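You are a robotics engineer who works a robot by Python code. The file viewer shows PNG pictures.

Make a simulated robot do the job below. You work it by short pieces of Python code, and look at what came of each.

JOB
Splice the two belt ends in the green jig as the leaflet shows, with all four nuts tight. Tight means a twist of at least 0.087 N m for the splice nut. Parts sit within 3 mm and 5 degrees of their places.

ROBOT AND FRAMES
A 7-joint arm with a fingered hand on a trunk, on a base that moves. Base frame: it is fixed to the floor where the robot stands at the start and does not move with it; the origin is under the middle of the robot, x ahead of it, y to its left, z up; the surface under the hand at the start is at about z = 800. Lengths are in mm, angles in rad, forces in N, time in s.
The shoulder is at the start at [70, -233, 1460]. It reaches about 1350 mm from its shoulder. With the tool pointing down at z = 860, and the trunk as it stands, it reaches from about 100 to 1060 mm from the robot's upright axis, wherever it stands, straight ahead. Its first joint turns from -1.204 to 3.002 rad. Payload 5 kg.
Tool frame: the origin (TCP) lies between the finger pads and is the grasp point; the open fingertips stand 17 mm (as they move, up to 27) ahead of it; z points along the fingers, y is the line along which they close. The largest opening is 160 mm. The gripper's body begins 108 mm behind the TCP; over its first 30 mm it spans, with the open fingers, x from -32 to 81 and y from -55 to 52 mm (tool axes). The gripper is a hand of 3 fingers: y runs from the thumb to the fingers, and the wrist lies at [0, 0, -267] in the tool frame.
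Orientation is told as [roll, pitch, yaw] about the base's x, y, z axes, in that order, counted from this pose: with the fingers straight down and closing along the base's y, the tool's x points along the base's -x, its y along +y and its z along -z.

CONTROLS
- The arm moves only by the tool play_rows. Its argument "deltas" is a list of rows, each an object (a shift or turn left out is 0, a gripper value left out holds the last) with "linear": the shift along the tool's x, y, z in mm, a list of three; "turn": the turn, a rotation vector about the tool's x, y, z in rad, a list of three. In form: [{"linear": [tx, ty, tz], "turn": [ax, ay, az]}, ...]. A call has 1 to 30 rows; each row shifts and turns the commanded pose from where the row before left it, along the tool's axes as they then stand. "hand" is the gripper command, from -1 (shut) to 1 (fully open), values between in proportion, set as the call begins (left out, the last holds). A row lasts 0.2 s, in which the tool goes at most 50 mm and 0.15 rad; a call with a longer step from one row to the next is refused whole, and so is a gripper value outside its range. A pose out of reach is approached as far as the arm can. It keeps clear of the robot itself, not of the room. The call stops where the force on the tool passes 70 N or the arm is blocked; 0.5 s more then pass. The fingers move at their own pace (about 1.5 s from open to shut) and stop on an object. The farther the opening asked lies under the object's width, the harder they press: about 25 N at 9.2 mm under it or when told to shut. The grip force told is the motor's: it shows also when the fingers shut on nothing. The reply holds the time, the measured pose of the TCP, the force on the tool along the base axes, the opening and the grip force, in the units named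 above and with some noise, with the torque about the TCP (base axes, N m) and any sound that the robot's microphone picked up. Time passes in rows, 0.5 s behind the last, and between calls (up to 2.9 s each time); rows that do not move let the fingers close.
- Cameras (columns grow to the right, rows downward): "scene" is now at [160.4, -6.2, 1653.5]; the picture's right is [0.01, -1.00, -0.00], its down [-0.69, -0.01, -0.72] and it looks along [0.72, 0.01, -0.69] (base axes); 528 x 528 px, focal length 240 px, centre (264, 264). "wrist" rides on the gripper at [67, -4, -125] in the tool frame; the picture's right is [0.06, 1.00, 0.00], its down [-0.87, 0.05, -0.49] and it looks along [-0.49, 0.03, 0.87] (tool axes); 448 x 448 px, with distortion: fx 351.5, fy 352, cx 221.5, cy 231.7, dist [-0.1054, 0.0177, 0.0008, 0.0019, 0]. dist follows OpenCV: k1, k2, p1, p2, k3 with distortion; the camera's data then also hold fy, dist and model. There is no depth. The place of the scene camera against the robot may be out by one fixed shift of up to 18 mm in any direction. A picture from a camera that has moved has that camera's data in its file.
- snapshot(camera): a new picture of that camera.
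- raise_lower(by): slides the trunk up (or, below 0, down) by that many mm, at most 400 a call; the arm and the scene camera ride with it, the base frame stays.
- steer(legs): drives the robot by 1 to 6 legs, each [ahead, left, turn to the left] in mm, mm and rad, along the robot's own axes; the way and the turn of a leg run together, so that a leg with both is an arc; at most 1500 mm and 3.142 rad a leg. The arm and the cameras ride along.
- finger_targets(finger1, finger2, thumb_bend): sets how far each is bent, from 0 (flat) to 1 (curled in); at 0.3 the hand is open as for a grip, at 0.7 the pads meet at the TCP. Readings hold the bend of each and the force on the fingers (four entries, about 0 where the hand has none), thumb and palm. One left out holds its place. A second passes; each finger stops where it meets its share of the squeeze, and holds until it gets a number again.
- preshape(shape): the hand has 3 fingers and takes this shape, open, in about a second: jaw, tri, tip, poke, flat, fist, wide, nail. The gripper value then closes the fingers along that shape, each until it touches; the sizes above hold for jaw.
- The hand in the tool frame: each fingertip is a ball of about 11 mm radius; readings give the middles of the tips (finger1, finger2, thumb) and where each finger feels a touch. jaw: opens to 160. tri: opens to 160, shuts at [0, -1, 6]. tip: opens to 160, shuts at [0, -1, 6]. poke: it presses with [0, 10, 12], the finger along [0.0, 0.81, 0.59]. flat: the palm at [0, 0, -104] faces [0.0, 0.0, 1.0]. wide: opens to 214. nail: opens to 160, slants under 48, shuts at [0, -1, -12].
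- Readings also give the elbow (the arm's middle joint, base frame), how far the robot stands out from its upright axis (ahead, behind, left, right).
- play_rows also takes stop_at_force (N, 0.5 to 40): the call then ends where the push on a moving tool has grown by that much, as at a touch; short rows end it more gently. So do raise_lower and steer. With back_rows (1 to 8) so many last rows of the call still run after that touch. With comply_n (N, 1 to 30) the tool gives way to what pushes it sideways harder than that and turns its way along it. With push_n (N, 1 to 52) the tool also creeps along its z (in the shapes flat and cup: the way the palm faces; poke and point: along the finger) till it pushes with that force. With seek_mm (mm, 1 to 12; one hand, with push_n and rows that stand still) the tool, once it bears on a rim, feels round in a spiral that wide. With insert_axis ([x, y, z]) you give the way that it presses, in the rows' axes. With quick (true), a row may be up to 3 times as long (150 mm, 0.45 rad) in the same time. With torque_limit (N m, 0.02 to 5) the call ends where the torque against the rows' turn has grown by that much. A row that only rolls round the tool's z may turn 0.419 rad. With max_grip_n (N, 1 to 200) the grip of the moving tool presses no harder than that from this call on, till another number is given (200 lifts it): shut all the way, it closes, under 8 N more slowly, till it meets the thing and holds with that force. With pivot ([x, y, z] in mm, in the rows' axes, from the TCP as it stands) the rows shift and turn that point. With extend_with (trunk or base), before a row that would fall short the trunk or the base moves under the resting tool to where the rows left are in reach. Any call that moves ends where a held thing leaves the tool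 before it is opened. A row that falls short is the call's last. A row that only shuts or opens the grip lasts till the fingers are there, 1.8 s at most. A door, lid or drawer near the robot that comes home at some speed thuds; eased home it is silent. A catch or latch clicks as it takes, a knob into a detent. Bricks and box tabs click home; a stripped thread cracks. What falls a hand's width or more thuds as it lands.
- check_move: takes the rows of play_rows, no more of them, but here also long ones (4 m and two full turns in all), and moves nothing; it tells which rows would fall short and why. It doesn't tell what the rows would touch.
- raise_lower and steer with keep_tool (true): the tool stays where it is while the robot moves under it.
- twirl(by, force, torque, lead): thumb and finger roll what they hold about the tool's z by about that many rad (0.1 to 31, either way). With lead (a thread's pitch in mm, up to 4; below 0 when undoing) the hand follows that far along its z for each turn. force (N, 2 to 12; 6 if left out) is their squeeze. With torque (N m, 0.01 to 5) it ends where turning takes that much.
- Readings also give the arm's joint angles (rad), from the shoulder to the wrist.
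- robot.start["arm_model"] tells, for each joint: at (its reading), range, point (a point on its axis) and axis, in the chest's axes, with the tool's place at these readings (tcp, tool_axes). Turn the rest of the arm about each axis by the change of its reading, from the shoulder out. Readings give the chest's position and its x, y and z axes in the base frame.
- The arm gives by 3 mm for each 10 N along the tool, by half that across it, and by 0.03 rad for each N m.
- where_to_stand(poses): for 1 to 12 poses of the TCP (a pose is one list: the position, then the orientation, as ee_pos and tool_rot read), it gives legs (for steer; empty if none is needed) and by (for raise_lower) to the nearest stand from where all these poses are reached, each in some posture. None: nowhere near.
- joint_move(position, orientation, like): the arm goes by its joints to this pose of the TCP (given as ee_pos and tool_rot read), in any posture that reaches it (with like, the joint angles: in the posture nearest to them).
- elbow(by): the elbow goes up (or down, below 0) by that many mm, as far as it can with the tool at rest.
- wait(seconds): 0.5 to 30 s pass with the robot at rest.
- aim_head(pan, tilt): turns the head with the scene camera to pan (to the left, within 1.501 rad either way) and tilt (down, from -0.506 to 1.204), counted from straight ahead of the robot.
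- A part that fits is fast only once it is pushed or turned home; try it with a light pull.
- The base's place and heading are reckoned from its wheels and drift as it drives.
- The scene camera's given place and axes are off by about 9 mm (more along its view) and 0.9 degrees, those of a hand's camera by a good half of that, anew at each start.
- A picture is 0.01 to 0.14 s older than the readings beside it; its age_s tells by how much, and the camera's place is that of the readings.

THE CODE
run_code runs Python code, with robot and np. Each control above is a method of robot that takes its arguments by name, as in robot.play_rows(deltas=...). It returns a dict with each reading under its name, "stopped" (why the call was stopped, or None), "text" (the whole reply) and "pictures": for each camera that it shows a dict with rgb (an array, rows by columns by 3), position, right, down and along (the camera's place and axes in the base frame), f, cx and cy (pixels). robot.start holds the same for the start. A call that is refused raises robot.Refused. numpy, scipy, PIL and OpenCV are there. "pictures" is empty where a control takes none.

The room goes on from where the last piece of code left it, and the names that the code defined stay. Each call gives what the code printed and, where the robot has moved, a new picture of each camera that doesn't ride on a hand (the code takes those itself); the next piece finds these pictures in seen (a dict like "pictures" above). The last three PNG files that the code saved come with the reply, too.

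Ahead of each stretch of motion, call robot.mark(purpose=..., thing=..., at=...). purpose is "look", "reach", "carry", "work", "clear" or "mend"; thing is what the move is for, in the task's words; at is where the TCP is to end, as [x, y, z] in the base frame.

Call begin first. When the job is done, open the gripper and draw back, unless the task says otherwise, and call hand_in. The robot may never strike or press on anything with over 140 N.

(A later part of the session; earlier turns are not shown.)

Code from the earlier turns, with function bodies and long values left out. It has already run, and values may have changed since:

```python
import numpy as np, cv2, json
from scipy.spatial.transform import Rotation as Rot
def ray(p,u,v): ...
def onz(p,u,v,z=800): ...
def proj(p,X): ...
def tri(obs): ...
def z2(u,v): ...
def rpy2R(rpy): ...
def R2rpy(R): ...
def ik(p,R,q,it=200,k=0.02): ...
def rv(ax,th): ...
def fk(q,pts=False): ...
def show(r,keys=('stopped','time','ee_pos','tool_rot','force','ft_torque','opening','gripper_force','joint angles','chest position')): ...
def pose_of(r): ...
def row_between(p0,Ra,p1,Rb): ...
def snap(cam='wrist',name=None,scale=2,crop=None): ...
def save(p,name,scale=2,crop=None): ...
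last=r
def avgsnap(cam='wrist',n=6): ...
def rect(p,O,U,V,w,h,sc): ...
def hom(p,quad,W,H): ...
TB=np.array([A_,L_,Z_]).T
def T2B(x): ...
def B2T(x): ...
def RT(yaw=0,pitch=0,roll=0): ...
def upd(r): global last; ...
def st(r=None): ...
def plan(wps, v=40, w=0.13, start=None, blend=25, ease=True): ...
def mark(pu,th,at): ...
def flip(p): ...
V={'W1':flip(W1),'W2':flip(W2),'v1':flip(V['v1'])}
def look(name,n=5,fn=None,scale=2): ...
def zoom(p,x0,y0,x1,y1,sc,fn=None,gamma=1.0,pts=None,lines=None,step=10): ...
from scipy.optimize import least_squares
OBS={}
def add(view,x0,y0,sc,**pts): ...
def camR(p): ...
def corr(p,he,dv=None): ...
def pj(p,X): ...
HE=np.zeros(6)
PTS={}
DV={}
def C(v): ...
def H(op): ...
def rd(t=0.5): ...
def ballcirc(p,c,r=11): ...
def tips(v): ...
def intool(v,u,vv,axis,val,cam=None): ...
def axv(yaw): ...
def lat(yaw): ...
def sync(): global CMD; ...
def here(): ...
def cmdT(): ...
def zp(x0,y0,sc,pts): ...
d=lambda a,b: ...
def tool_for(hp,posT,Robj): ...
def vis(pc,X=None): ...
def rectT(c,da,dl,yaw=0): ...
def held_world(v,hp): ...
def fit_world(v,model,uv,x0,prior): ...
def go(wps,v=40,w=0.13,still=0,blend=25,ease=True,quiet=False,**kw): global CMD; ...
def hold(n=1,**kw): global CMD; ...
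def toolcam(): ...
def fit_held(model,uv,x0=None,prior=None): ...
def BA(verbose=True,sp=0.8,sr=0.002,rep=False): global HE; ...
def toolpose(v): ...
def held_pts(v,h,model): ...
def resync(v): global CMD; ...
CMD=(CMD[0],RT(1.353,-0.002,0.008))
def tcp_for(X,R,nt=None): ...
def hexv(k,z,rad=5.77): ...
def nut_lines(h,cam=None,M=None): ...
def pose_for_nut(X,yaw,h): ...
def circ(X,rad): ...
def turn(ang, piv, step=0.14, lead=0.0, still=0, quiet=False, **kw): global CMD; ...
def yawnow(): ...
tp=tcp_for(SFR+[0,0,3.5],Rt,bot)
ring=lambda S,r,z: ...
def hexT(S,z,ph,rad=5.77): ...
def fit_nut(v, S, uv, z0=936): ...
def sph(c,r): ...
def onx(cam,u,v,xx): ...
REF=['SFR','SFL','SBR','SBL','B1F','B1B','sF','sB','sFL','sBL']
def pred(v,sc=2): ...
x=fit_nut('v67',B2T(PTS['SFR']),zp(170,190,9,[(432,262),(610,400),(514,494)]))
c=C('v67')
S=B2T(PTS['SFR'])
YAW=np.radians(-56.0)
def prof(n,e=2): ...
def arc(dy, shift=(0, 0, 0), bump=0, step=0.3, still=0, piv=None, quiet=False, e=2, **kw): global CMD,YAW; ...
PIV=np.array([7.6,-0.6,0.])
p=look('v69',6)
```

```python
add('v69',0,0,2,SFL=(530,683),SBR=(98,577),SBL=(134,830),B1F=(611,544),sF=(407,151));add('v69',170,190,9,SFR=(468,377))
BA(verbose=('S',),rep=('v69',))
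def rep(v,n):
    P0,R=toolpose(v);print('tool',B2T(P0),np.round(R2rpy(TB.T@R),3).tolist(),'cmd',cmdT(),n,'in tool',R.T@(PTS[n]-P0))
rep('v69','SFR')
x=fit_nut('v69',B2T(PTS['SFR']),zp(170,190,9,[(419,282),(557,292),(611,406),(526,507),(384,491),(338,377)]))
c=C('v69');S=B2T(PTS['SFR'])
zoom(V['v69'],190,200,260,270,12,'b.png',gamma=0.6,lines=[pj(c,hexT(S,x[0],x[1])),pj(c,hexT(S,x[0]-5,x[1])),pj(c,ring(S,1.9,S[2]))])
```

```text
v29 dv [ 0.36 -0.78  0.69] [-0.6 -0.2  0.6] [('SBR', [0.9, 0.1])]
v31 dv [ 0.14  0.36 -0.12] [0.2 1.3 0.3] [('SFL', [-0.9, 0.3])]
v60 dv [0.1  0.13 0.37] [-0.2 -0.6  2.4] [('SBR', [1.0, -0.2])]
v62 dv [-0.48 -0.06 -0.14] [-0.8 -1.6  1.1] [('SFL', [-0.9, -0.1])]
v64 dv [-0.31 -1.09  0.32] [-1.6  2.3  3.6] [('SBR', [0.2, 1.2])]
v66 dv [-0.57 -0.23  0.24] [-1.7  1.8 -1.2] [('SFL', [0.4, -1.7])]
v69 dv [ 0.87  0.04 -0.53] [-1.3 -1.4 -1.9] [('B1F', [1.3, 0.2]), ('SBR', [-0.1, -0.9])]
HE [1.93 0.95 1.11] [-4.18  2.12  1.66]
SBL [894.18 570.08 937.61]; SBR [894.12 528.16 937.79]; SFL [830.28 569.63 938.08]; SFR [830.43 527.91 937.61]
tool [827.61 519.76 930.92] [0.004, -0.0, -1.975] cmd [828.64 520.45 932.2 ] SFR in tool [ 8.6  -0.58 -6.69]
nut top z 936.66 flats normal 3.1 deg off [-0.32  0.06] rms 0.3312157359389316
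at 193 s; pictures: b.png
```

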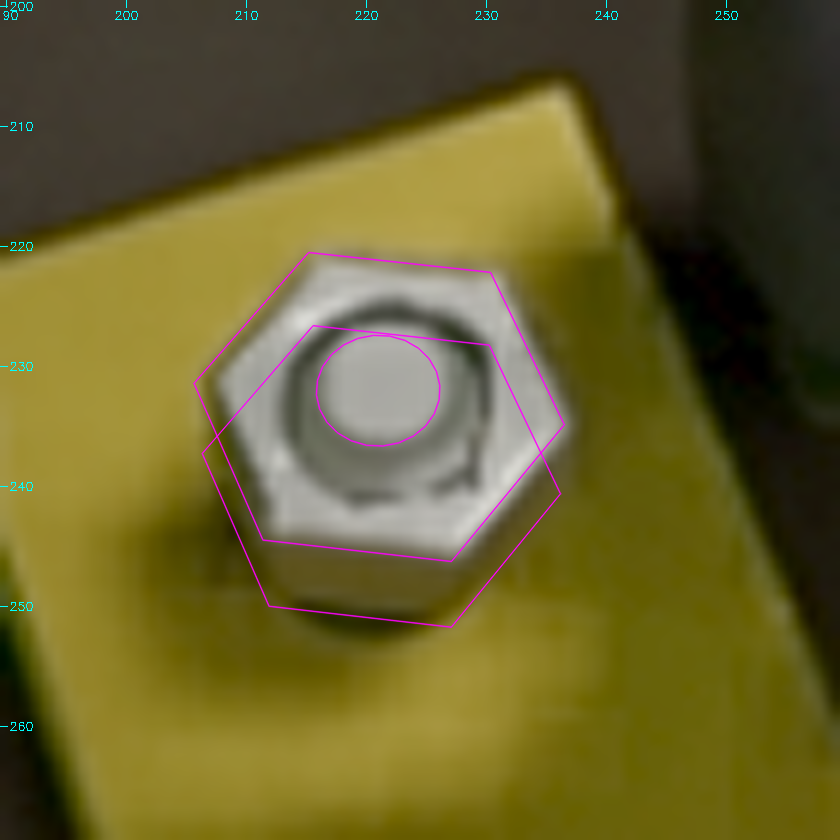

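```python
def dz_tip(tip,verts):
    tip=np.array(tip);c=np.mean(verts,0);return c-tip
mark('work','splice nut',tcp_for([S[0],S[1],932],RT(np.radians(-53)),PIV))
p,R=CMD
go((B2T(p+R@np.array([0.5,0,-1.5])),R),v=10,quiet=True)
hold(1,hand=-1,max_grip_n=8)
arc(np.radians(-300),step=0.21,torque_limit=0.1,still=2)
p=look('v70',6)
zoom(p,170,190,270,290,9,'b.png',gamma=0.6)
zoom(p,0,0,448,448,2,'a.png',gamma=0.7,step=50);pred('v70')
```

```text
t 194.9 stop None | T [828.33 519.39 933.1 ] rpy [0.003, -0.001, -1.972] | F [0.36 0.46 1.1 ] M [ 0.02 -0.02  0.02] | open 0.5 grip 7.9 | q [ 1.65  0.23 -2.22  1.95 -0.95 -0.16 -2.66] | chest z 1528.3
    mean force: [-0.01, 0.11, 0.02]
    finger forces: [5.4, 0.0, 0.0, 0.0, 5.2, 0.1]
    fingertips: [[15.4, 10.8, -10.6], [-14.5, 5.2, -14.1], [-0.5, -13.9, -13.3]]
    touch: [[8.1, 4.1, -1.0], -, [6.6, -5.6, -1.6]]
    joints allow a turn about the tool's z of: [5.76, -0.349]
t 201.2 stop None | T [835.41 520.46 932.1 ] rpy [0.001, -0.001, -0.929] | F [-0.13  0.91  0.1 ] M [-0.04 -0.03 -0.02] | open 0.0 grip 4.3 | q [ 1.44  0.34 -1.93  1.9  -1.23 -0.26  2.47] | chest z 1528.8
    mean force: [-0.41, 0.04, -0.04]
    finger forces: [4.6, 0.0, 0.0, 0.0, 4.3, 0.0]
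    fingertips: [[15.4, 10.8, -10.6], [-14.5, 5.2, -14.1], [-0.5, -13.9, -13.3]]
    touch: [[8.9, 4.6, -1.4], -, [6.9, -6.0, -1.1]]
    joints allow a turn about the tool's z of: [0.524, -5.585]
    yaw -53.0 axis cmd [831.25 528.14 933.7 ]
{'SFR': (435, 461), 'SFL': (273, 630), 'SBR': (214, 292), 'SBL': (56, 419), 'B1F': (474, 661), 'B1B': (90, 327), 'sF': (784, 273), 'sB': (445, 89)}
at 201 s; pictures: scene, b.png, a.png
```

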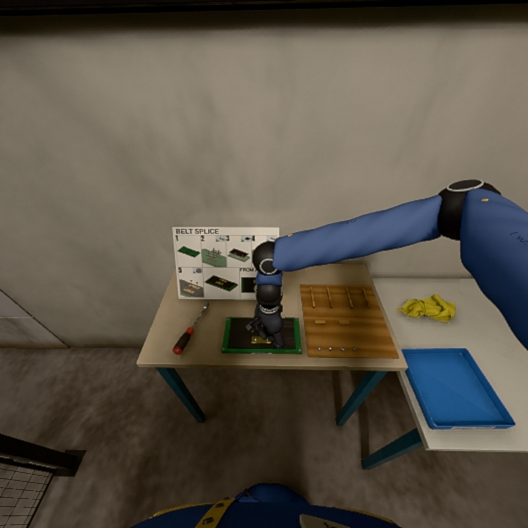

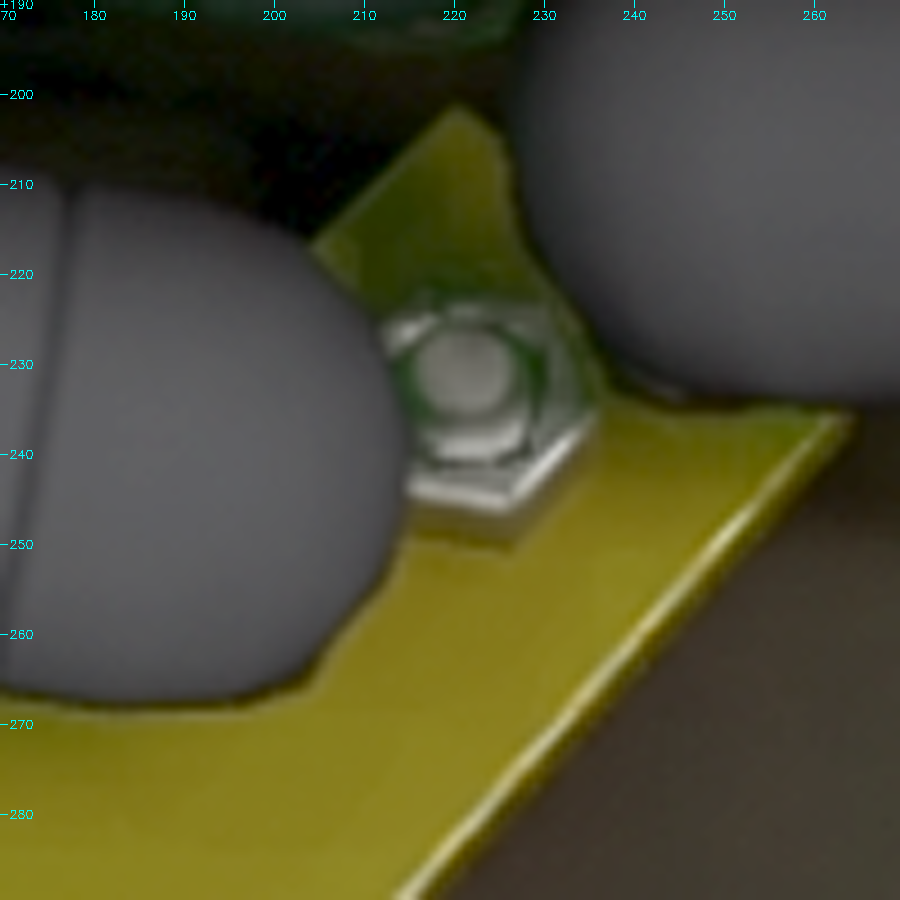

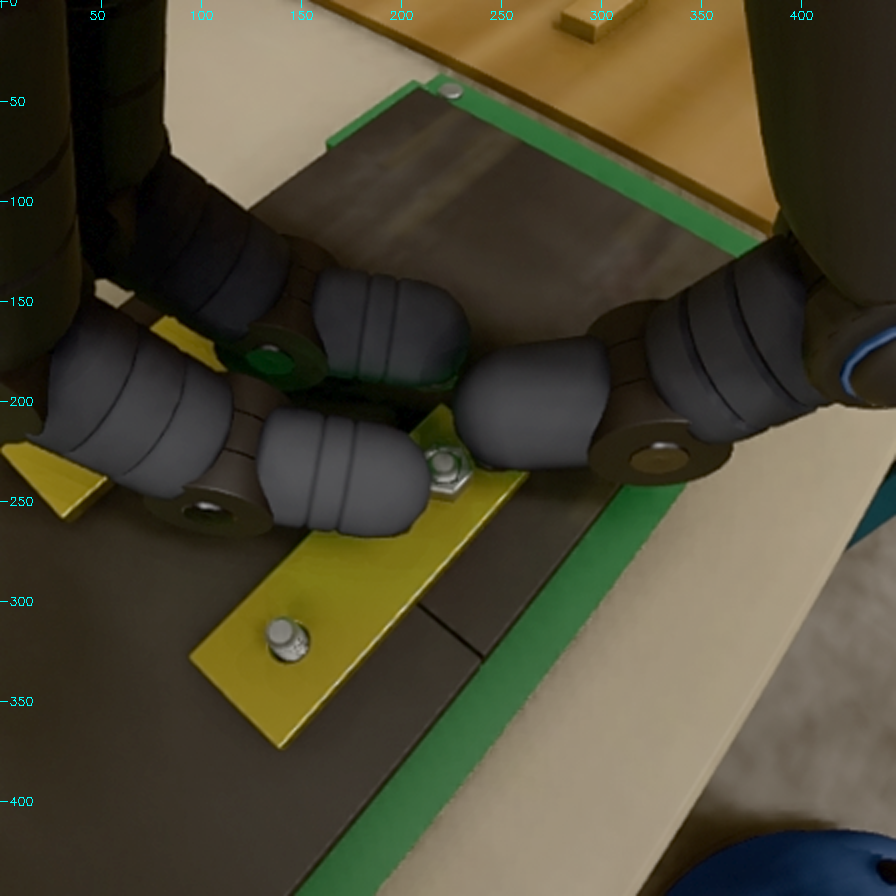

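```python
mark('work','splice nut',tcp_for([S[0],S[1],932.2],RT(np.radians(247)),PIV))
hold(1,hand=H(17))
arc(np.radians(300),shift=(0,0,-0.3),bump=2,step=0.33,still=1)
p=look('v71',8)
zoom(p,190,200,260,270,12,'b.png',gamma=0.7)
zoom(p,0,0,448,448,2,'a.png',gamma=0.7,step=50);pred('v71')
```

```text
t 202.5 stop None | T [836.38 520.71 933.8 ] rpy [0.001, 0.001, -0.929] | F [-0.15 -0.16  0.4 ] M [ 0.03 -0.01  0.  ] | open 16.4 grip 0.0 | q [ 1.44  0.34 -1.93  1.9  -1.23 -0.26  2.47] | chest z 1528.8
    mean force: [0.04, 0.06, -0.24]
    finger forces: [0.0, 0.0, 0.0, 0.0, 0.1, 0.0]
    fingertips: [[15.0, 18.5, -11.7], [-14.7, 18.6, -12.2], [0.0, -21.0, -13.0]]
    joints allow a turn about the tool's z of: [0.524, -5.585]
t 206.7 stop None | T [827.36 520.84 934.3 ] rpy [0.004, -0.003, -1.978] | F [ 0.12  0.26 -0.2 ] M [-0.    0.04  0.01] | open 16.6 grip 0.1 | q [ 1.72  0.18 -2.32  1.96 -0.85 -0.12 -2.62] | chest z 1525.5
    finger forces: [0.0, 0.1, 0.1, 0.0, 0.0, 0.1]
    fingertips: [[15.0, 18.5, -11.7], [-14.7, 18.6, -12.2], [0.0, -21.0, -13.0]]
    joints allow a turn about the tool's z of: [5.76, -0.349]
    yaw 247.0 axis cmd [831.25 528.14 933.4 ]
{'SFR': (443, 455), 'SFL': (529, 667), 'SBR': (106, 563), 'SBL': (142, 808), 'B1F': (610, 533), 'B1B': (7, 740), 'sF': (406, 150)}
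at 207 s; pictures: scene, b.png, a.png
```

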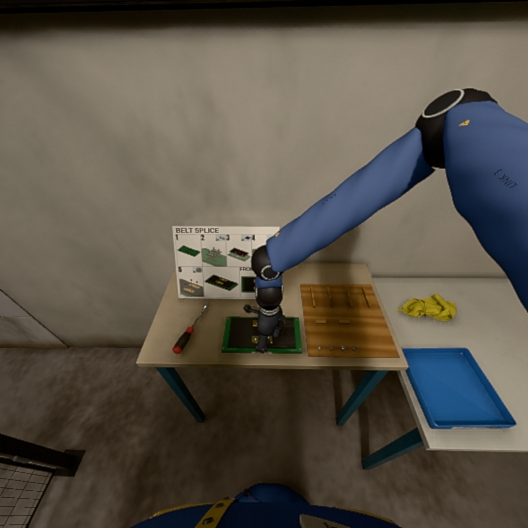

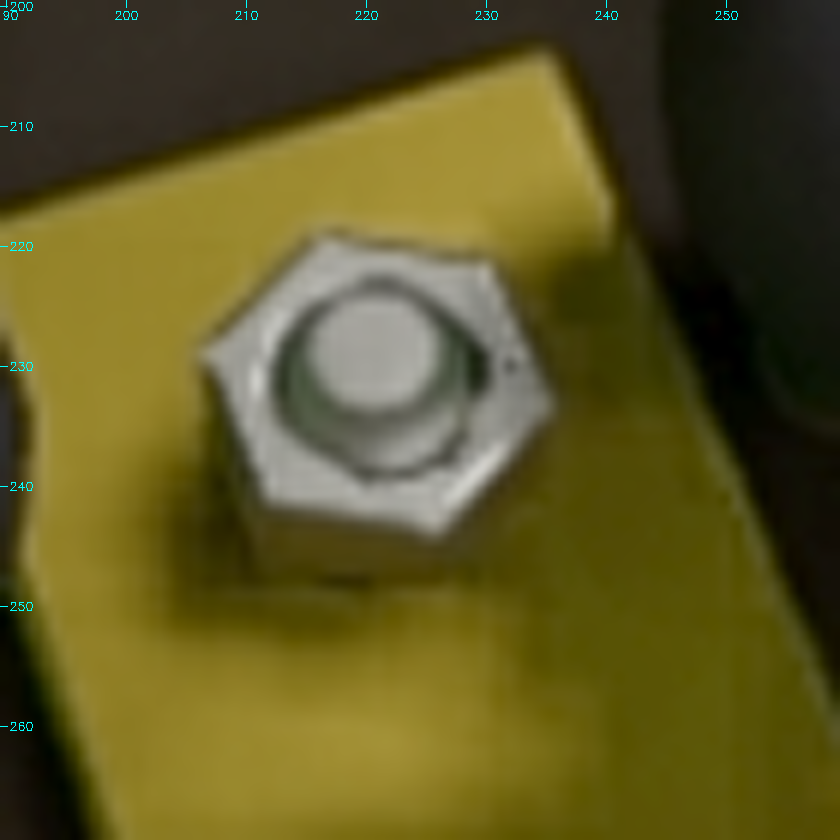

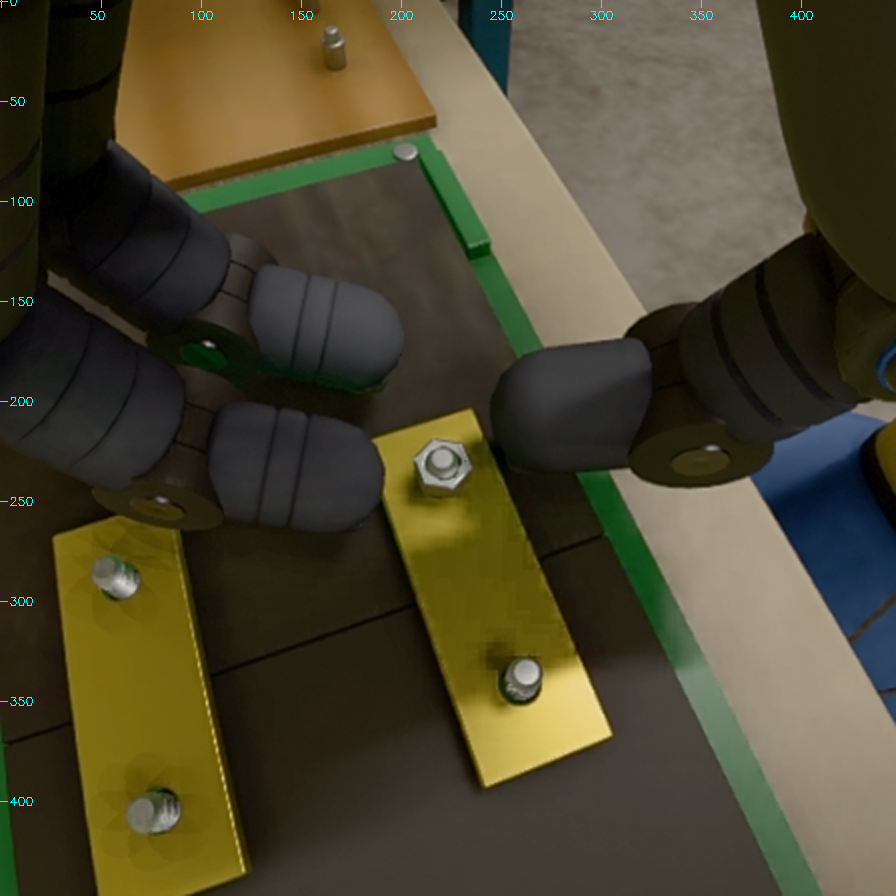

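```python
def nutfit(v,n,tip,verts,z=(190,200,12)):
    # nut top relative to the stud tip seen in the same picture
    add(v,*z,**{n:tip});c=C(v) if v in DV else corr(V[v],HE)
    Sx=B2T(onz(c,*zp(*z,[tip])[0],B2T(PTS[n])[2]));uv=np.array(zp(*z,verts));best=None
    for p0 in (0,0.35,0.7):
        def f(x):
            q=pj(c,hexT(Sx[:2]+x[2:4],x[0],x[1],5.65)[:6]);d=uv[:,None]-q[None];i=np.argmin((d**2).sum(2),1)
            return np.r_[(d[np.arange(len(uv)),i]).ravel()/0.4,x[2:4]/0.03]
        so=least_squares(f,[936,p0,0,0])
        if best is None or so.cost<best.cost: best=so
    x=best.x;print(v,'nut top %.2f (tip-%.2f) flats %.1f'%(x[0],Sx[2]-x[0],np.degrees(x[1])%60));return x
add('v71',0,0,2,SFL=(526,671),SBR=(104,567),SBL=(140,811),B1F=(606,536),sF=(404,151));add('v71',190,200,12,SFR=(372,352))
BA(verbose=('S',),rep=('v71',));rep('v71','SFR')
nutfit('v64','SFR',(451,395),[(396,290),(528,298),(594,409),(516,508),(371,500),(317,388)],(170,190,9))
nutfit('v69','SFR',(468,377),[(419,282),(557,292),(611,406),(526,507),(384,491),(338,377)],(170,190,9))
nutfit('v71','SFR',(372,352),[(321,230),(490,262),(557,403),(440,539),(265,503),(199,355)])
```

```text
v25 dv [ 0.06 -0.27 -0.44] [ 0.3 -1.5 -0.8] [('B1F', [0.9, 0.1])]
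v29 dv [ 0.36 -0.76  0.65] [-0.6 -0.2  0.6] [('B1F', [0.9, -0.5]), ('SBR', [0.9, 0.0])]
v31 dv [ 0.15  0.37 -0.17] [0.2 1.3 0.2] [('SFL', [-0.9, 0.4])]
v60 dv [0.15 0.15 0.32] [-0.2 -0.5  2.6] [('SBR', [1.0, -0.2])]
v62 dv [-0.45 -0.04 -0.2 ] [-0.8 -1.6  1.3] [('B1B', [-0.9, -0.0]), ('SFL', [-0.9, -0.1])]
v64 dv [-0.29 -1.07  0.25] [-1.6  2.2  3.5] [('B1F', [-0.1, -0.9]), ('SBR', [0.2, 1.3])]
v66 dv [-0.58 -0.23  0.23] [-1.7  1.8 -1.3] [('SFL', [0.4, -1.7])]
v69 dv [ 0.93  0.13 -0.53] [-1.8 -1.2 -2.1] [('B1F', [1.2, 0.2])]
v71 dv [-0.6  -0.45  0.56] [ 1.7 -0.1  0.1] []
HE [1.94 0.89 1.08] [-4.46  2.15  1.66]
SBL [894.2  570.09 937.63]; SBR [894.16 528.19 937.77]; SFL [830.3  569.66 938.08]; SFR [830.43 527.94 937.59]
tool [828.04 522.31 933.2 ] [0.003, -0.002, -1.976] cmd [828.83 520.91 933.4 ] SFR in tool [ 6.11 -0.01 -4.4 ]
v64 nut top 937.35 (tip-0.24) flats 43.3
v69 nut top 936.28 (tip-1.31) flats 3.1
v71 nut top 935.61 (tip-1.99) flats 0.6
at 207 s; pictures: none, as the robot has not moved
```

```python
VN=[71]
def see(n=6,full=True):
    VN[0]+=1;v='v%d'%VN[0];p=look(v,n)
    zoom(p,190,200,260,270,12,'b.png',gamma=0.65)
    if full: zoom(p,0,0,448,448,2,'a.png',gamma=0.7,step=50)
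    P0,R=tp(v);print(v,'tool',B2T(P0),'cmd',cmdT());return v
def tp(v):
    c=C(v) if v in DV else corr(V[v],HE);t=toolcam();Rc=np.array([c['right'],c['down'],c['along']]).T;Rk=np.array([t['right'],t['down'],t['along']]).T
    R=Rc@Rk.T;return c['position']-R@t['position'],R
def intool(v,n,tip,z=(190,200,12)):
    c=C(v) if v in DV else corr(V[v],HE);P0,R=tp(v)
    X=onz(c,*zp(*z,[tip])[0],PTS[n][2]);return R.T@(X-P0),P0[2]
def regrip(v,n,tip,zt,grip=8,gain=0.6):
    x,z=intool(v,n,tip);e=(x-PIV)[:2];print('stud in tool',x,'z',round(z,2))
    p,R=CMD;d=np.r_[e*gain if np.linalg.norm(e)>0.7 else [0,0],z-zt if abs(z-zt)>0.3 else 0]
    globals()['CMD']=(p+R@d,R)
    rows=([{'linear':d.tolist()}] if np.any(d) else [])+[{'linear':[0,0,0]}]*(3 if np.any(d) else 1)
    r=upd(robot.play_rows(deltas=rows,hand=-1,max_grip_n=grip));print('  grip',r['finger forces'],r.get('touch'),B2T(r['force']));return r
def back(deg,dz=0,bump=2,op=17):
    r=upd(robot.play_rows(deltas=[{'linear':[0,0,0]}],hand=H(op)))
    return arc(np.radians(deg),shift=(0,0,dz),bump=bump,step=0.3,still=1)
mark('work','splice nut',tcp_for([S[0],S[1],932],RT(np.radians(-53)),PIV))
regrip('v71','SFR',(372,352),932.0)
r=arc(np.radians(-300),step=0.21,torque_limit=0.1,still=1)
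if not r['stopped']:
    mark('work','splice nut',tcp_for([S[0],S[1],931.6],RT(np.radians(245)),PIV))
    back(298,dz=-0.3)
v=see()
```

```text
stud in tool [ 6.12 -0.22 -4.4 ] z 933.2
  grip [2.2, 0.0, 0.0, 0.0, 3.2, 0.1] [[9.2, 3.5, -1.8], None, [7.7, -6.5, -1.7]] [-1.83  0.59 -0.4 ]
t 213.8 stop None | T [835.15 520.57 933.3 ] rpy [0.003, -0.006, -0.931] | F [-1.11  0.12  0.2 ] M [0.   0.   0.01] | open 0.2 grip 7.5 | q [ 1.43  0.34 -1.94  1.9  -1.22 -0.26  2.47] | chest z 1532.1
    finger forces: [6.4, 0.0, 0.1, 0.0, 7.0, 0.0]
    fingertips: [[15.0, 12.5, -9.6], [-15.2, 5.0, -13.8], [0.6, -13.1, -13.3]]
    touch: [[9.1, 4.4, -0.6], -, [7.3, -5.3, -1.8]]
    joints allow a turn about the tool's z of: [0.524, -5.585]
    yaw -53.0 axis cmd [831.11 527.23 932.2 ]
t 219.5 stop None | T [827.92 519.35 931.8 ] rpy [0.002, 0.002, -2.005] | F [-0.29  0.21  0.1 ] M [ 0.02  0.03 -0.03] | open 17.1 grip 0.2 | q [ 1.66  0.22 -2.25  1.94 -0.92 -0.15 -2.63] | chest z 1528.7
    finger forces: [0.0, 0.1, 0.1, 0.1, 0.1, 0.0]
    fingertips: [[15.2, 18.8, -12.3], [-15.0, 17.7, -11.8], [0.0, -19.6, -13.1]]
    joints allow a turn about the tool's z of: [5.76, -0.524]
    yaw 245.0 axis cmd [831.11 527.23 931.9 ]
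v72 tool [829.03 522.05 932.58] cmd [828.44 520.09 931.9 ]
at 220 s; pictures: scene, b.png, a.png
```

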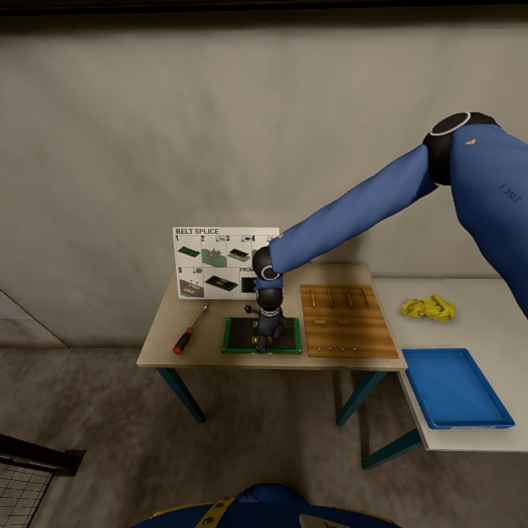

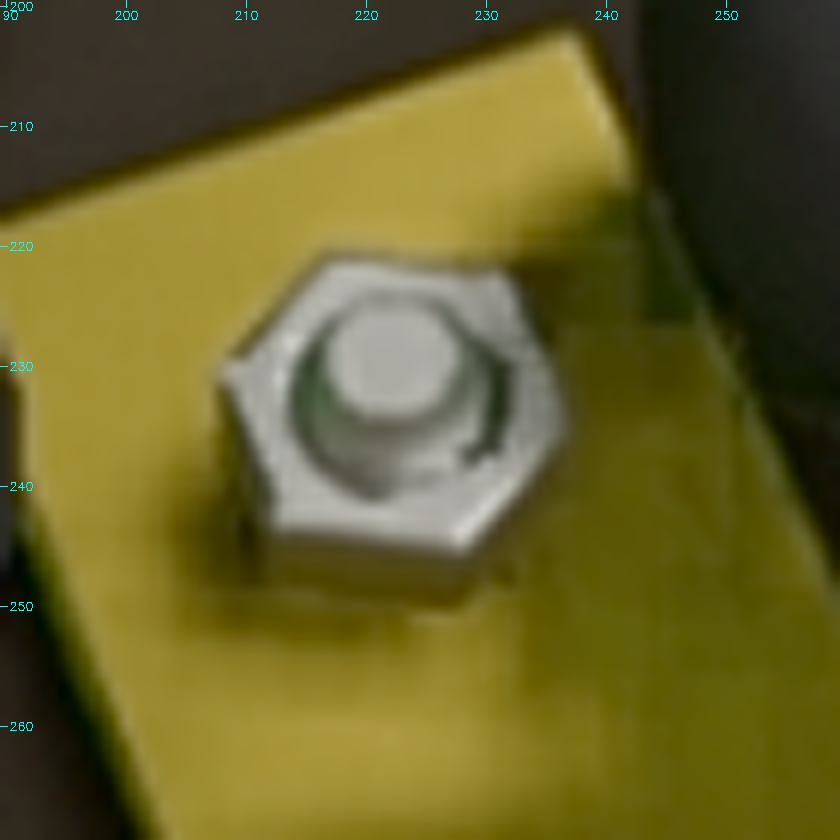

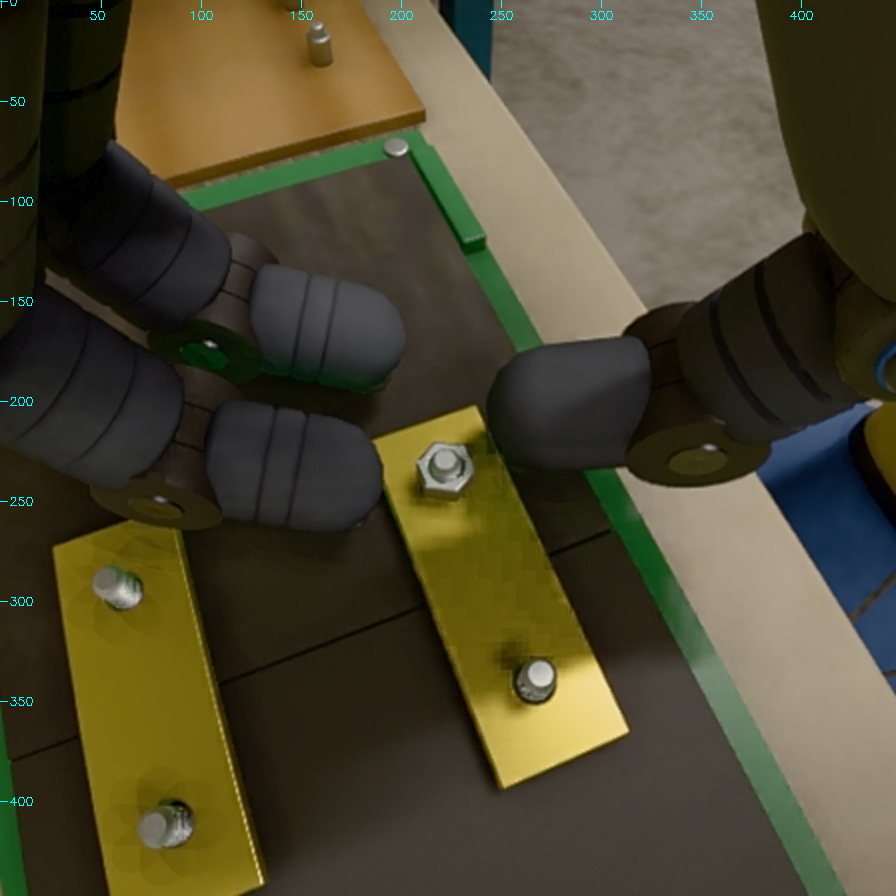

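```python
add('v72',0,0,2,SFL=(539,672),SBR=(105,578),SBL=(151,828),B1F=(613,529),sF=(396,147));add('v72',190,200,12,SFR=(393,360))
BA(verbose=('S',),rep=('v72',));rep('v72','SFR')
nutfit('v72','SFR',(393,360),[(330,254),(506,267),(571,412),(466,551),(272,530),(218,373)])
```

```text
v25 dv [ 0.06 -0.27 -0.37] [ 0.2 -1.4 -1. ] [('B1F', [1.0, 0.1])]
v29 dv [ 0.38 -0.76  0.65] [-0.6 -0.3  0.5] [('SBR', [0.9, 0.0]), ('SFL', [-0.9, 0.0])]
v31 dv [ 0.16  0.37 -0.17] [0.3 1.3 0.2] [('SFL', [-1.0, 0.4])]
v59 dv [-0.5   0.28 -0.01] [-0.2  0.4  0.6] [('B1F', [-0.2, -0.9])]
v60 dv [0.2  0.19 0.32] [-0.1 -0.5  2.7] [('SBR', [1.1, -0.2])]
v62 dv [-0.4   0.   -0.21] [-0.8 -1.6  1.4] [('B1B', [-0.9, -0.0])]
v64 dv [-0.25 -1.04  0.23] [-1.6  2.1  3.5] [('B1F', [-0.1, -1.0]), ('SBR', [0.1, 1.3])]
v66 dv [-0.55 -0.24  0.25] [-1.7  1.8 -1.3] [('SFL', [0.4, -1.7])]
v69 dv [ 0.99  0.22 -0.5 ] [-2.1 -1.  -2.2] [('B1F', [1.1, 0.2])]
v72 dv [-0.77 -0.92 -0.88] [ 1.8 -0.1  1.5] [('B1F', [0.7, 1.9])]
HE [1.96 0.83 1.12] [-4.78  2.03  1.59]
SBL [894.23 570.12 937.63]; SBR [894.19 528.23 937.77]; SFL [830.32 569.68 938.1 ]; SFR [830.45 527.99 937.58]
tool [828.36 521.32 931.58] [0.002, 0.004, -2.005] cmd [828.44 520.09 931.9 ] SFR in tool [ 6.95 -0.9  -5.97]
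v72 nut top 935.04 (tip-2.53) flats 0.8
at 220 s; pictures: none, as the robot has not moved
```

```python
mark('work','splice nut',tcp_for([S[0],S[1],931.5],RT(np.radians(-63)),PIV))
regrip('v72','SFR',(393,360),931.5)
r=arc(np.radians(-308),step=0.21,torque_limit=0.1,still=1)
if not r['stopped']:
    mark('work','splice nut',tcp_for([S[0],S[1],931],RT(np.radians(235)),PIV))
    back(298,dz=-0.5)
v=see()
```

```text
stud in tool [ 7.13 -0.97 -5.97] z 931.58
  grip [2.4, 0.1, 0.0, 0.0, 3.7, 0.0] [[8.7, 3.8, -2.6], None, [7.2, -6.4, -2.8]] [-1.71 -0.    0.6 ]
t 227.0 stop None | T [834.94 521.13 932.2 ] rpy [0.001, 0.001, -1.102] | F [-1.35 -0.4  -0.2 ] M [ 0.    0.05 -0.01] | open 0.2 grip 7.5 | q [ 1.43  0.35 -1.93  1.9  -1.23 -0.26  2.64] | chest z 1529.2
    finger forces: [6.2, 0.1, 0.0, 0.0, 7.2, 0.0]
    fingertips: [[15.1, 12.1, -11.3], [-14.4, 5.1, -14.1], [-0.3, -13.2, -13.5]]
    touch: [[9.4, 4.7, -1.7], -, [6.9, -5.4, -0.6]]
    joints allow a turn about the tool's z of: [0.349, -5.76]
    yaw -63.0 axis cmd [831.11 527.23 931.9 ]
t 232.6 stop None | T [826.92 520.57 931.2 ] rpy [0.001, 0.0, -2.184] | F [-1.02  1.01  0.2 ] M [-0.01  0.02  0.02] | open 16.4 grip 0.0 | q [ 1.65  0.23 -2.23  1.94 -0.94 -0.16 -2.45] | chest z 1530.0
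    finger forces: [0.1, 0.0, 0.1, 0.0, 0.0, 0.0]
    fingertips: [[14.4, 18.3, -11.8], [-14.8, 18.4, -11.9], [0.0, -21.1, -13.2]]
    joints allow a turn about the tool's z of: [5.585, -0.698]
    yaw 235.0 axis cmd [831.11 527.23 931.4 ]
v73 tool [826.05 521.18 932.55] cmd [827.24 520.67 931.4 ]
at 233 s; pictures: scene, b.png, a.png
```

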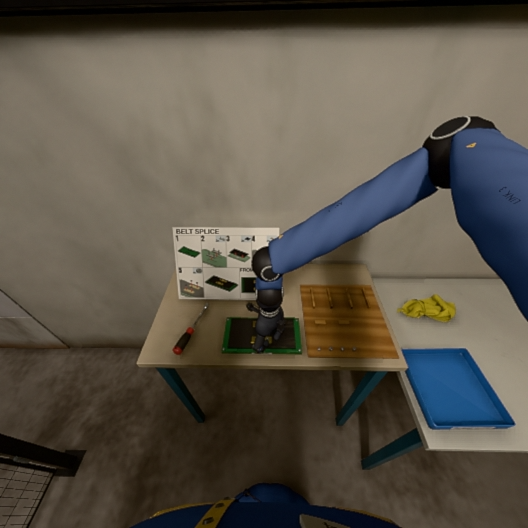

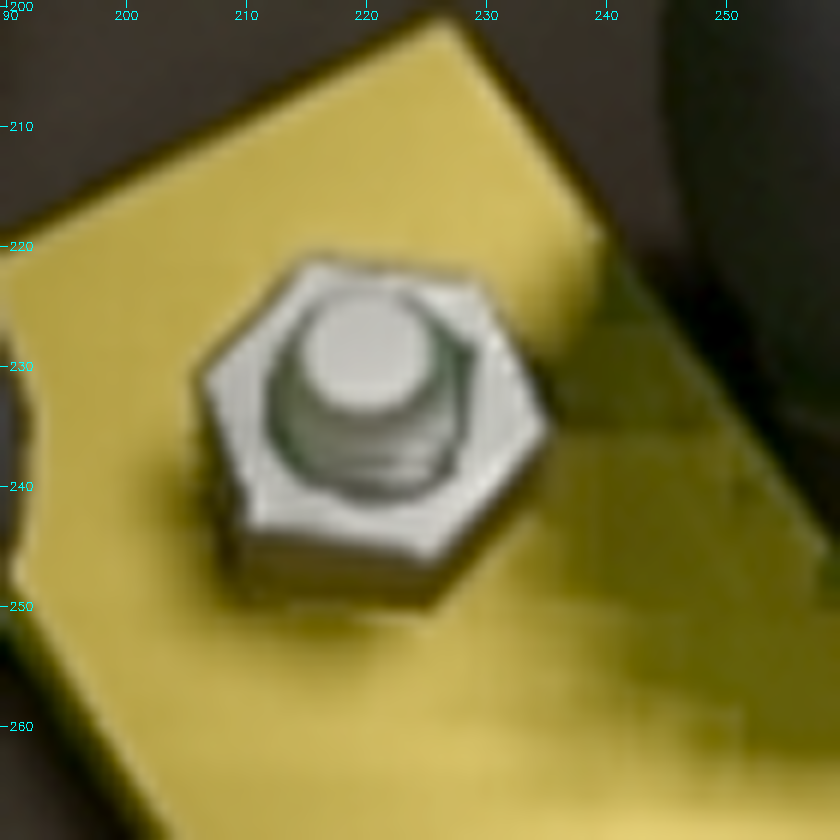

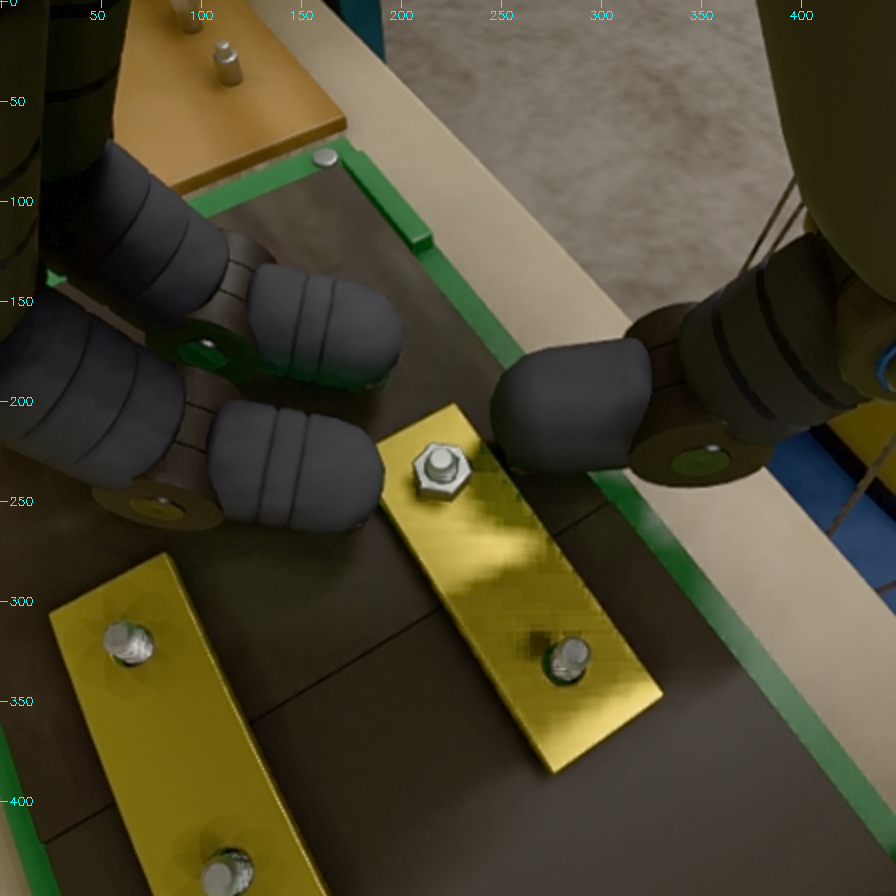

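```python
add('v73',0,0,2,SBR=(117,635),SBL=(219,878),B1F=(610,502),B1B=(44,843),sF=(325,157))
BA(verbose=('S',),rep=('v73',));rep('v73','SFR')
c=C('v73');print('SFR',B2T(onz(c,*zp(190,200,12,[(366,352)])[0],937.6)),'SFL',B2T(onz(c,*zp(0,0,2,[(576,651)])[0],938.0)))
nutfit('v73','SFR',(366,352),[(309,257),(478,281),(554,424),(435,562),(245,529),(198,381)]);del OBS[('v73','SFR')]
print([B2T(onz(c,*q,928.2)) for q in zp(0,0,2,[(456,404),(662,693),(555,772)])])
```

```text
v25 dv [ 0.04 -0.27 -0.32] [ 0.1 -1.4 -1.2] [('B1F', [1.0, 0.1])]
v29 dv [ 0.36 -0.79  0.64] [-0.5 -0.4  0.5] [('SBR', [1.0, 0.0]), ('SFL', [-0.9, -0.0])]
v31 dv [ 0.15  0.36 -0.14] [0.1 1.1 0.3] [('SFL', [-1.0, 0.4])]
v59 dv [-0.53  0.22  0.05] [-0.2  0.3  0.8] [('B1F', [-0.3, -0.9])]
v60 dv [0.13 0.14 0.36] [-0.3 -0.8  3.1] [('SBR', [1.1, -0.2])]
v62 dv [-0.44 -0.06 -0.2 ] [-0.8 -1.6  1.7] [('B1B', [-1.1, 0.0]), ('SFL', [-0.9, -0.1])]
v64 dv [-0.3 -1.1  0.2] [-1.7  2.   3.5] [('B1F', [-0.2, -1.0]), ('SBR', [0.1, 1.4])]
v66 dv [-0.55 -0.24  0.25] [-1.7  1.8 -1.3] [('SFL', [0.4, -1.8])]
v69 dv [ 0.96  0.17 -0.49] [-2.3 -0.9 -2.1] [('B1F', [1.0, 0.2])]
v72 dv [-0.79 -0.96 -0.89] [1.6 0.1 1.4] [('B1F', [0.6, 1.9])]
v73 dv [ 0.74  0.9  -0.99] [ 2.8  0.3 -0.4] [('B1F', [1.6, 0.1])]
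HE [1.9  0.82 1.14] [-5.03  2.27  1.3 ]
SBL [894.18 570.07 937.64]; SBR [894.17 528.2  937.76]; SFL [830.31 569.61 938.11]; SFR [830.45 527.94 937.59]
tool [826.73 522.43 931.41] [-0.0, 0.002, -2.185] cmd [827.24 520.67 931.4 ] SFR in tool [ 6.66 -0.14 -6.17]
SFR [830.69 528.23 937.6 ] SFL [830.32 570.17 938.  ]
v73 nut top 933.95 (tip-3.64) flats 49.3
[array([818.96, 514.94, 928.2 ]), array([819.37, 583.45, 928.2 ]), array([842.45, 583.78, 928.2 ])]
at 233 s; pictures: none, as the robot has not moved
```

```python
mark('work','splice nut',tcp_for([S[0],S[1],930.3],RT(np.radians(48)),PIV))
regrip('v73','SFR',(366,352),931.3)
r=arc(np.radians(-187),shift=(0,0,-1.0),step=0.18,torque_limit=0.1,still=1)
if not r['stopped']:
    mark('work','splice nut',tcp_for([S[0],S[1],929.3],RT(np.radians(167)),PIV))
    back(119,dz=-1.1,bump=0)
v=see();pred(v)
```

```text
stud in tool [ 7.03 -0.1  -6.17] z 931.41
  grip [5.1, 0.1, 0.0, 0.0, 6.8, 0.0] [[8.9, 3.8, -1.4], None, [7.1, -5.7, -2.2]] [-1.67  0.76  2.  ]
t 239.2 stop None | T [834.84 531.89 929.9 ] rpy [-0.0, 0.003, 0.839] | F [ 0.83 -0.22  1.7 ] M [-0.02  0.02  0.05] | open 0.9 grip 7.7 | q [ 1.43  0.32 -1.94  1.88 -1.22 -0.26  0.71] | chest z 1531.5
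    finger forces: [6.2, 0.0, 0.1, 0.0, 6.3, 0.1]
    fingertips: [[15.2, 11.9, -11.1], [-15.2, 6.5, -13.8], [0.3, -13.1, -12.8]]
    touch: [[8.7, 5.2, -1.6], -, [6.9, -4.8, -1.9]]
    joints allow a turn about the tool's z of: [2.269, -3.84]
    yaw 48.0 axis cmd [831.16 526.79 930.4 ]
t 243.2 stop None | T [824.4 527.  929.9] rpy [-0.003, 0.003, 2.915] | F [3.16 0.12 6.5 ] M [ 0.28 -0.01 -0.1 ] | open 17.0 grip 0.0 | q [ 1.59  0.25 -2.16  1.94 -1.01 -0.19 -1.28] | chest z 1529.7
    finger forces: [0.1, 0.1, 0.0, 0.1, 6.6, 0.1]
    fingertips: [[14.9, 19.3, -12.3], [-15.4, 18.4, -12.4], [0.0, -20.2, -13.9]]
    touch: [-, -, [-1.6, -42.8, -8.2]]
    joints allow a turn about the tool's z of: [4.363, -1.745]
    yaw 167.0 axis cmd [831.16 526.79 929.3 ]
v74 tool [824.32 529.17 930.2 ] cmd [823.62 527.91 929.3 ]
{'SFR': (441, 452), 'SFL': (656, 418), 'SBR': (511, 831), 'SBL': (775, 774), 'B1F': (516, 357)}
at 243 s; pictures: scene, b.png, a.png
```

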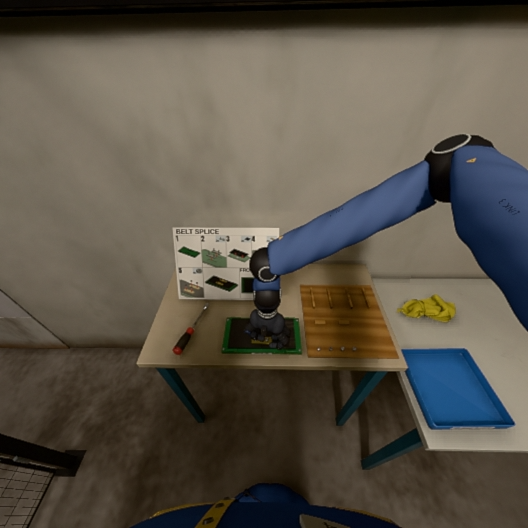

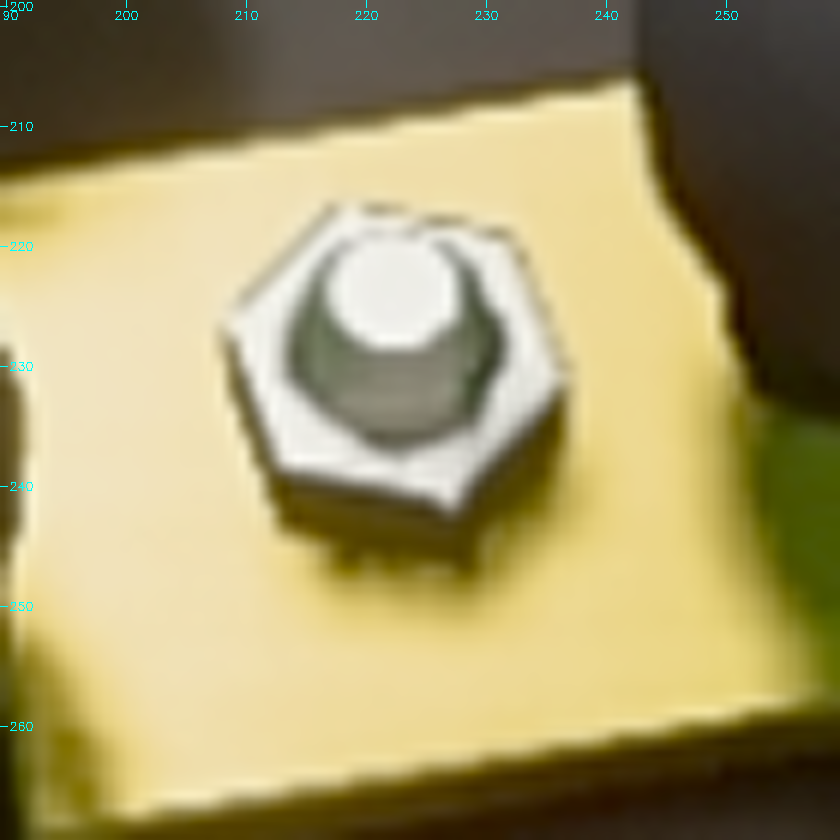

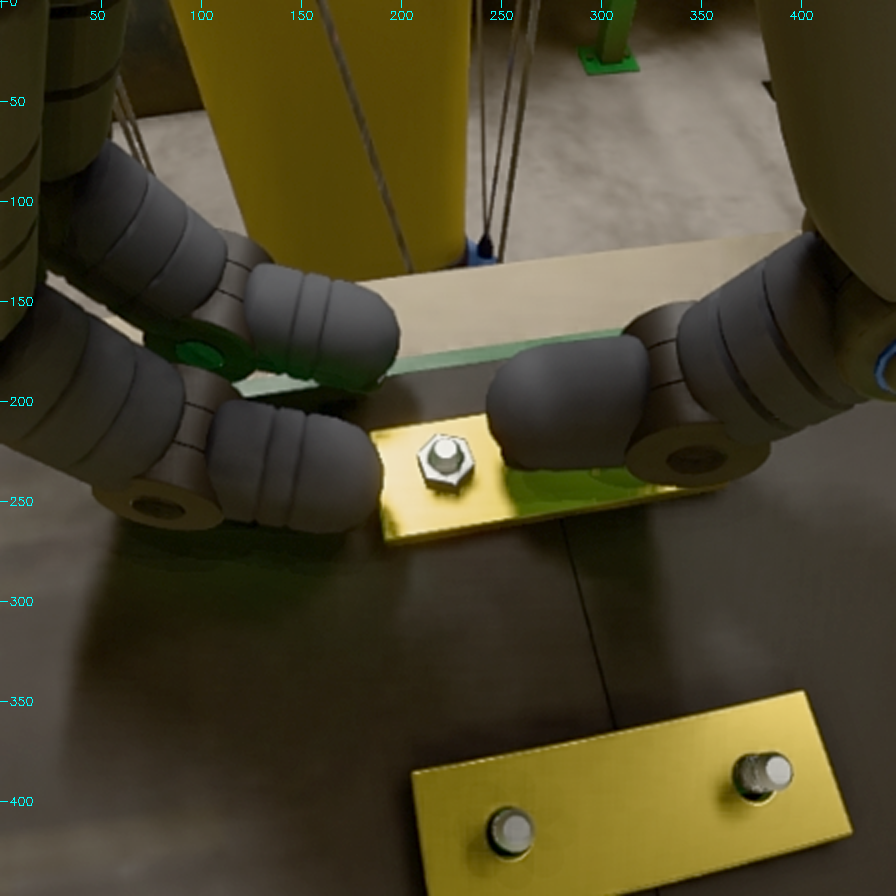

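```python
mark('work','splice nut',cmdT()+np.array([0,0,1.3]))
go((cmdT()+np.array([0,0,1.3]),CMD[1]),v=10,still=2)
v=see();pred(v)
```

```text
t 244.0 stop None | T [824.04 526.54 930.2 ] rpy [-0.003, 0.005, 2.915] | F [ 1.39 -0.86  4.  ] M [ 0.19 -0.03 -0.09] | open 17.6 grip 0.1 | q [ 1.59  0.25 -2.16  1.94 -1.01 -0.19 -1.28] | chest z 1529.7
    mean force: [1.72, -1.28, 4.38]
    finger forces: [0.0, 0.0, 0.0, 0.1, 5.2, 0.0]
    fingertips: [[14.9, 19.3, -12.3], [-15.4, 18.4, -12.4], [0.0, -21.3, -13.6]]
    touch: [-, -, [-1.7, -42.8, -7.0]]
    joints allow a turn about the tool's z of: [4.363, -1.745]
v75 tool [824.01 528.71 930.49] cmd [823.62 527.91 930.6 ]
{'SFR': (444, 454), 'SFL': (659, 420), 'SBR': (514, 833), 'SBL': (778, 775), 'B1F': (519, 358)}
at 244 s; pictures: scene, b.png, a.png
```

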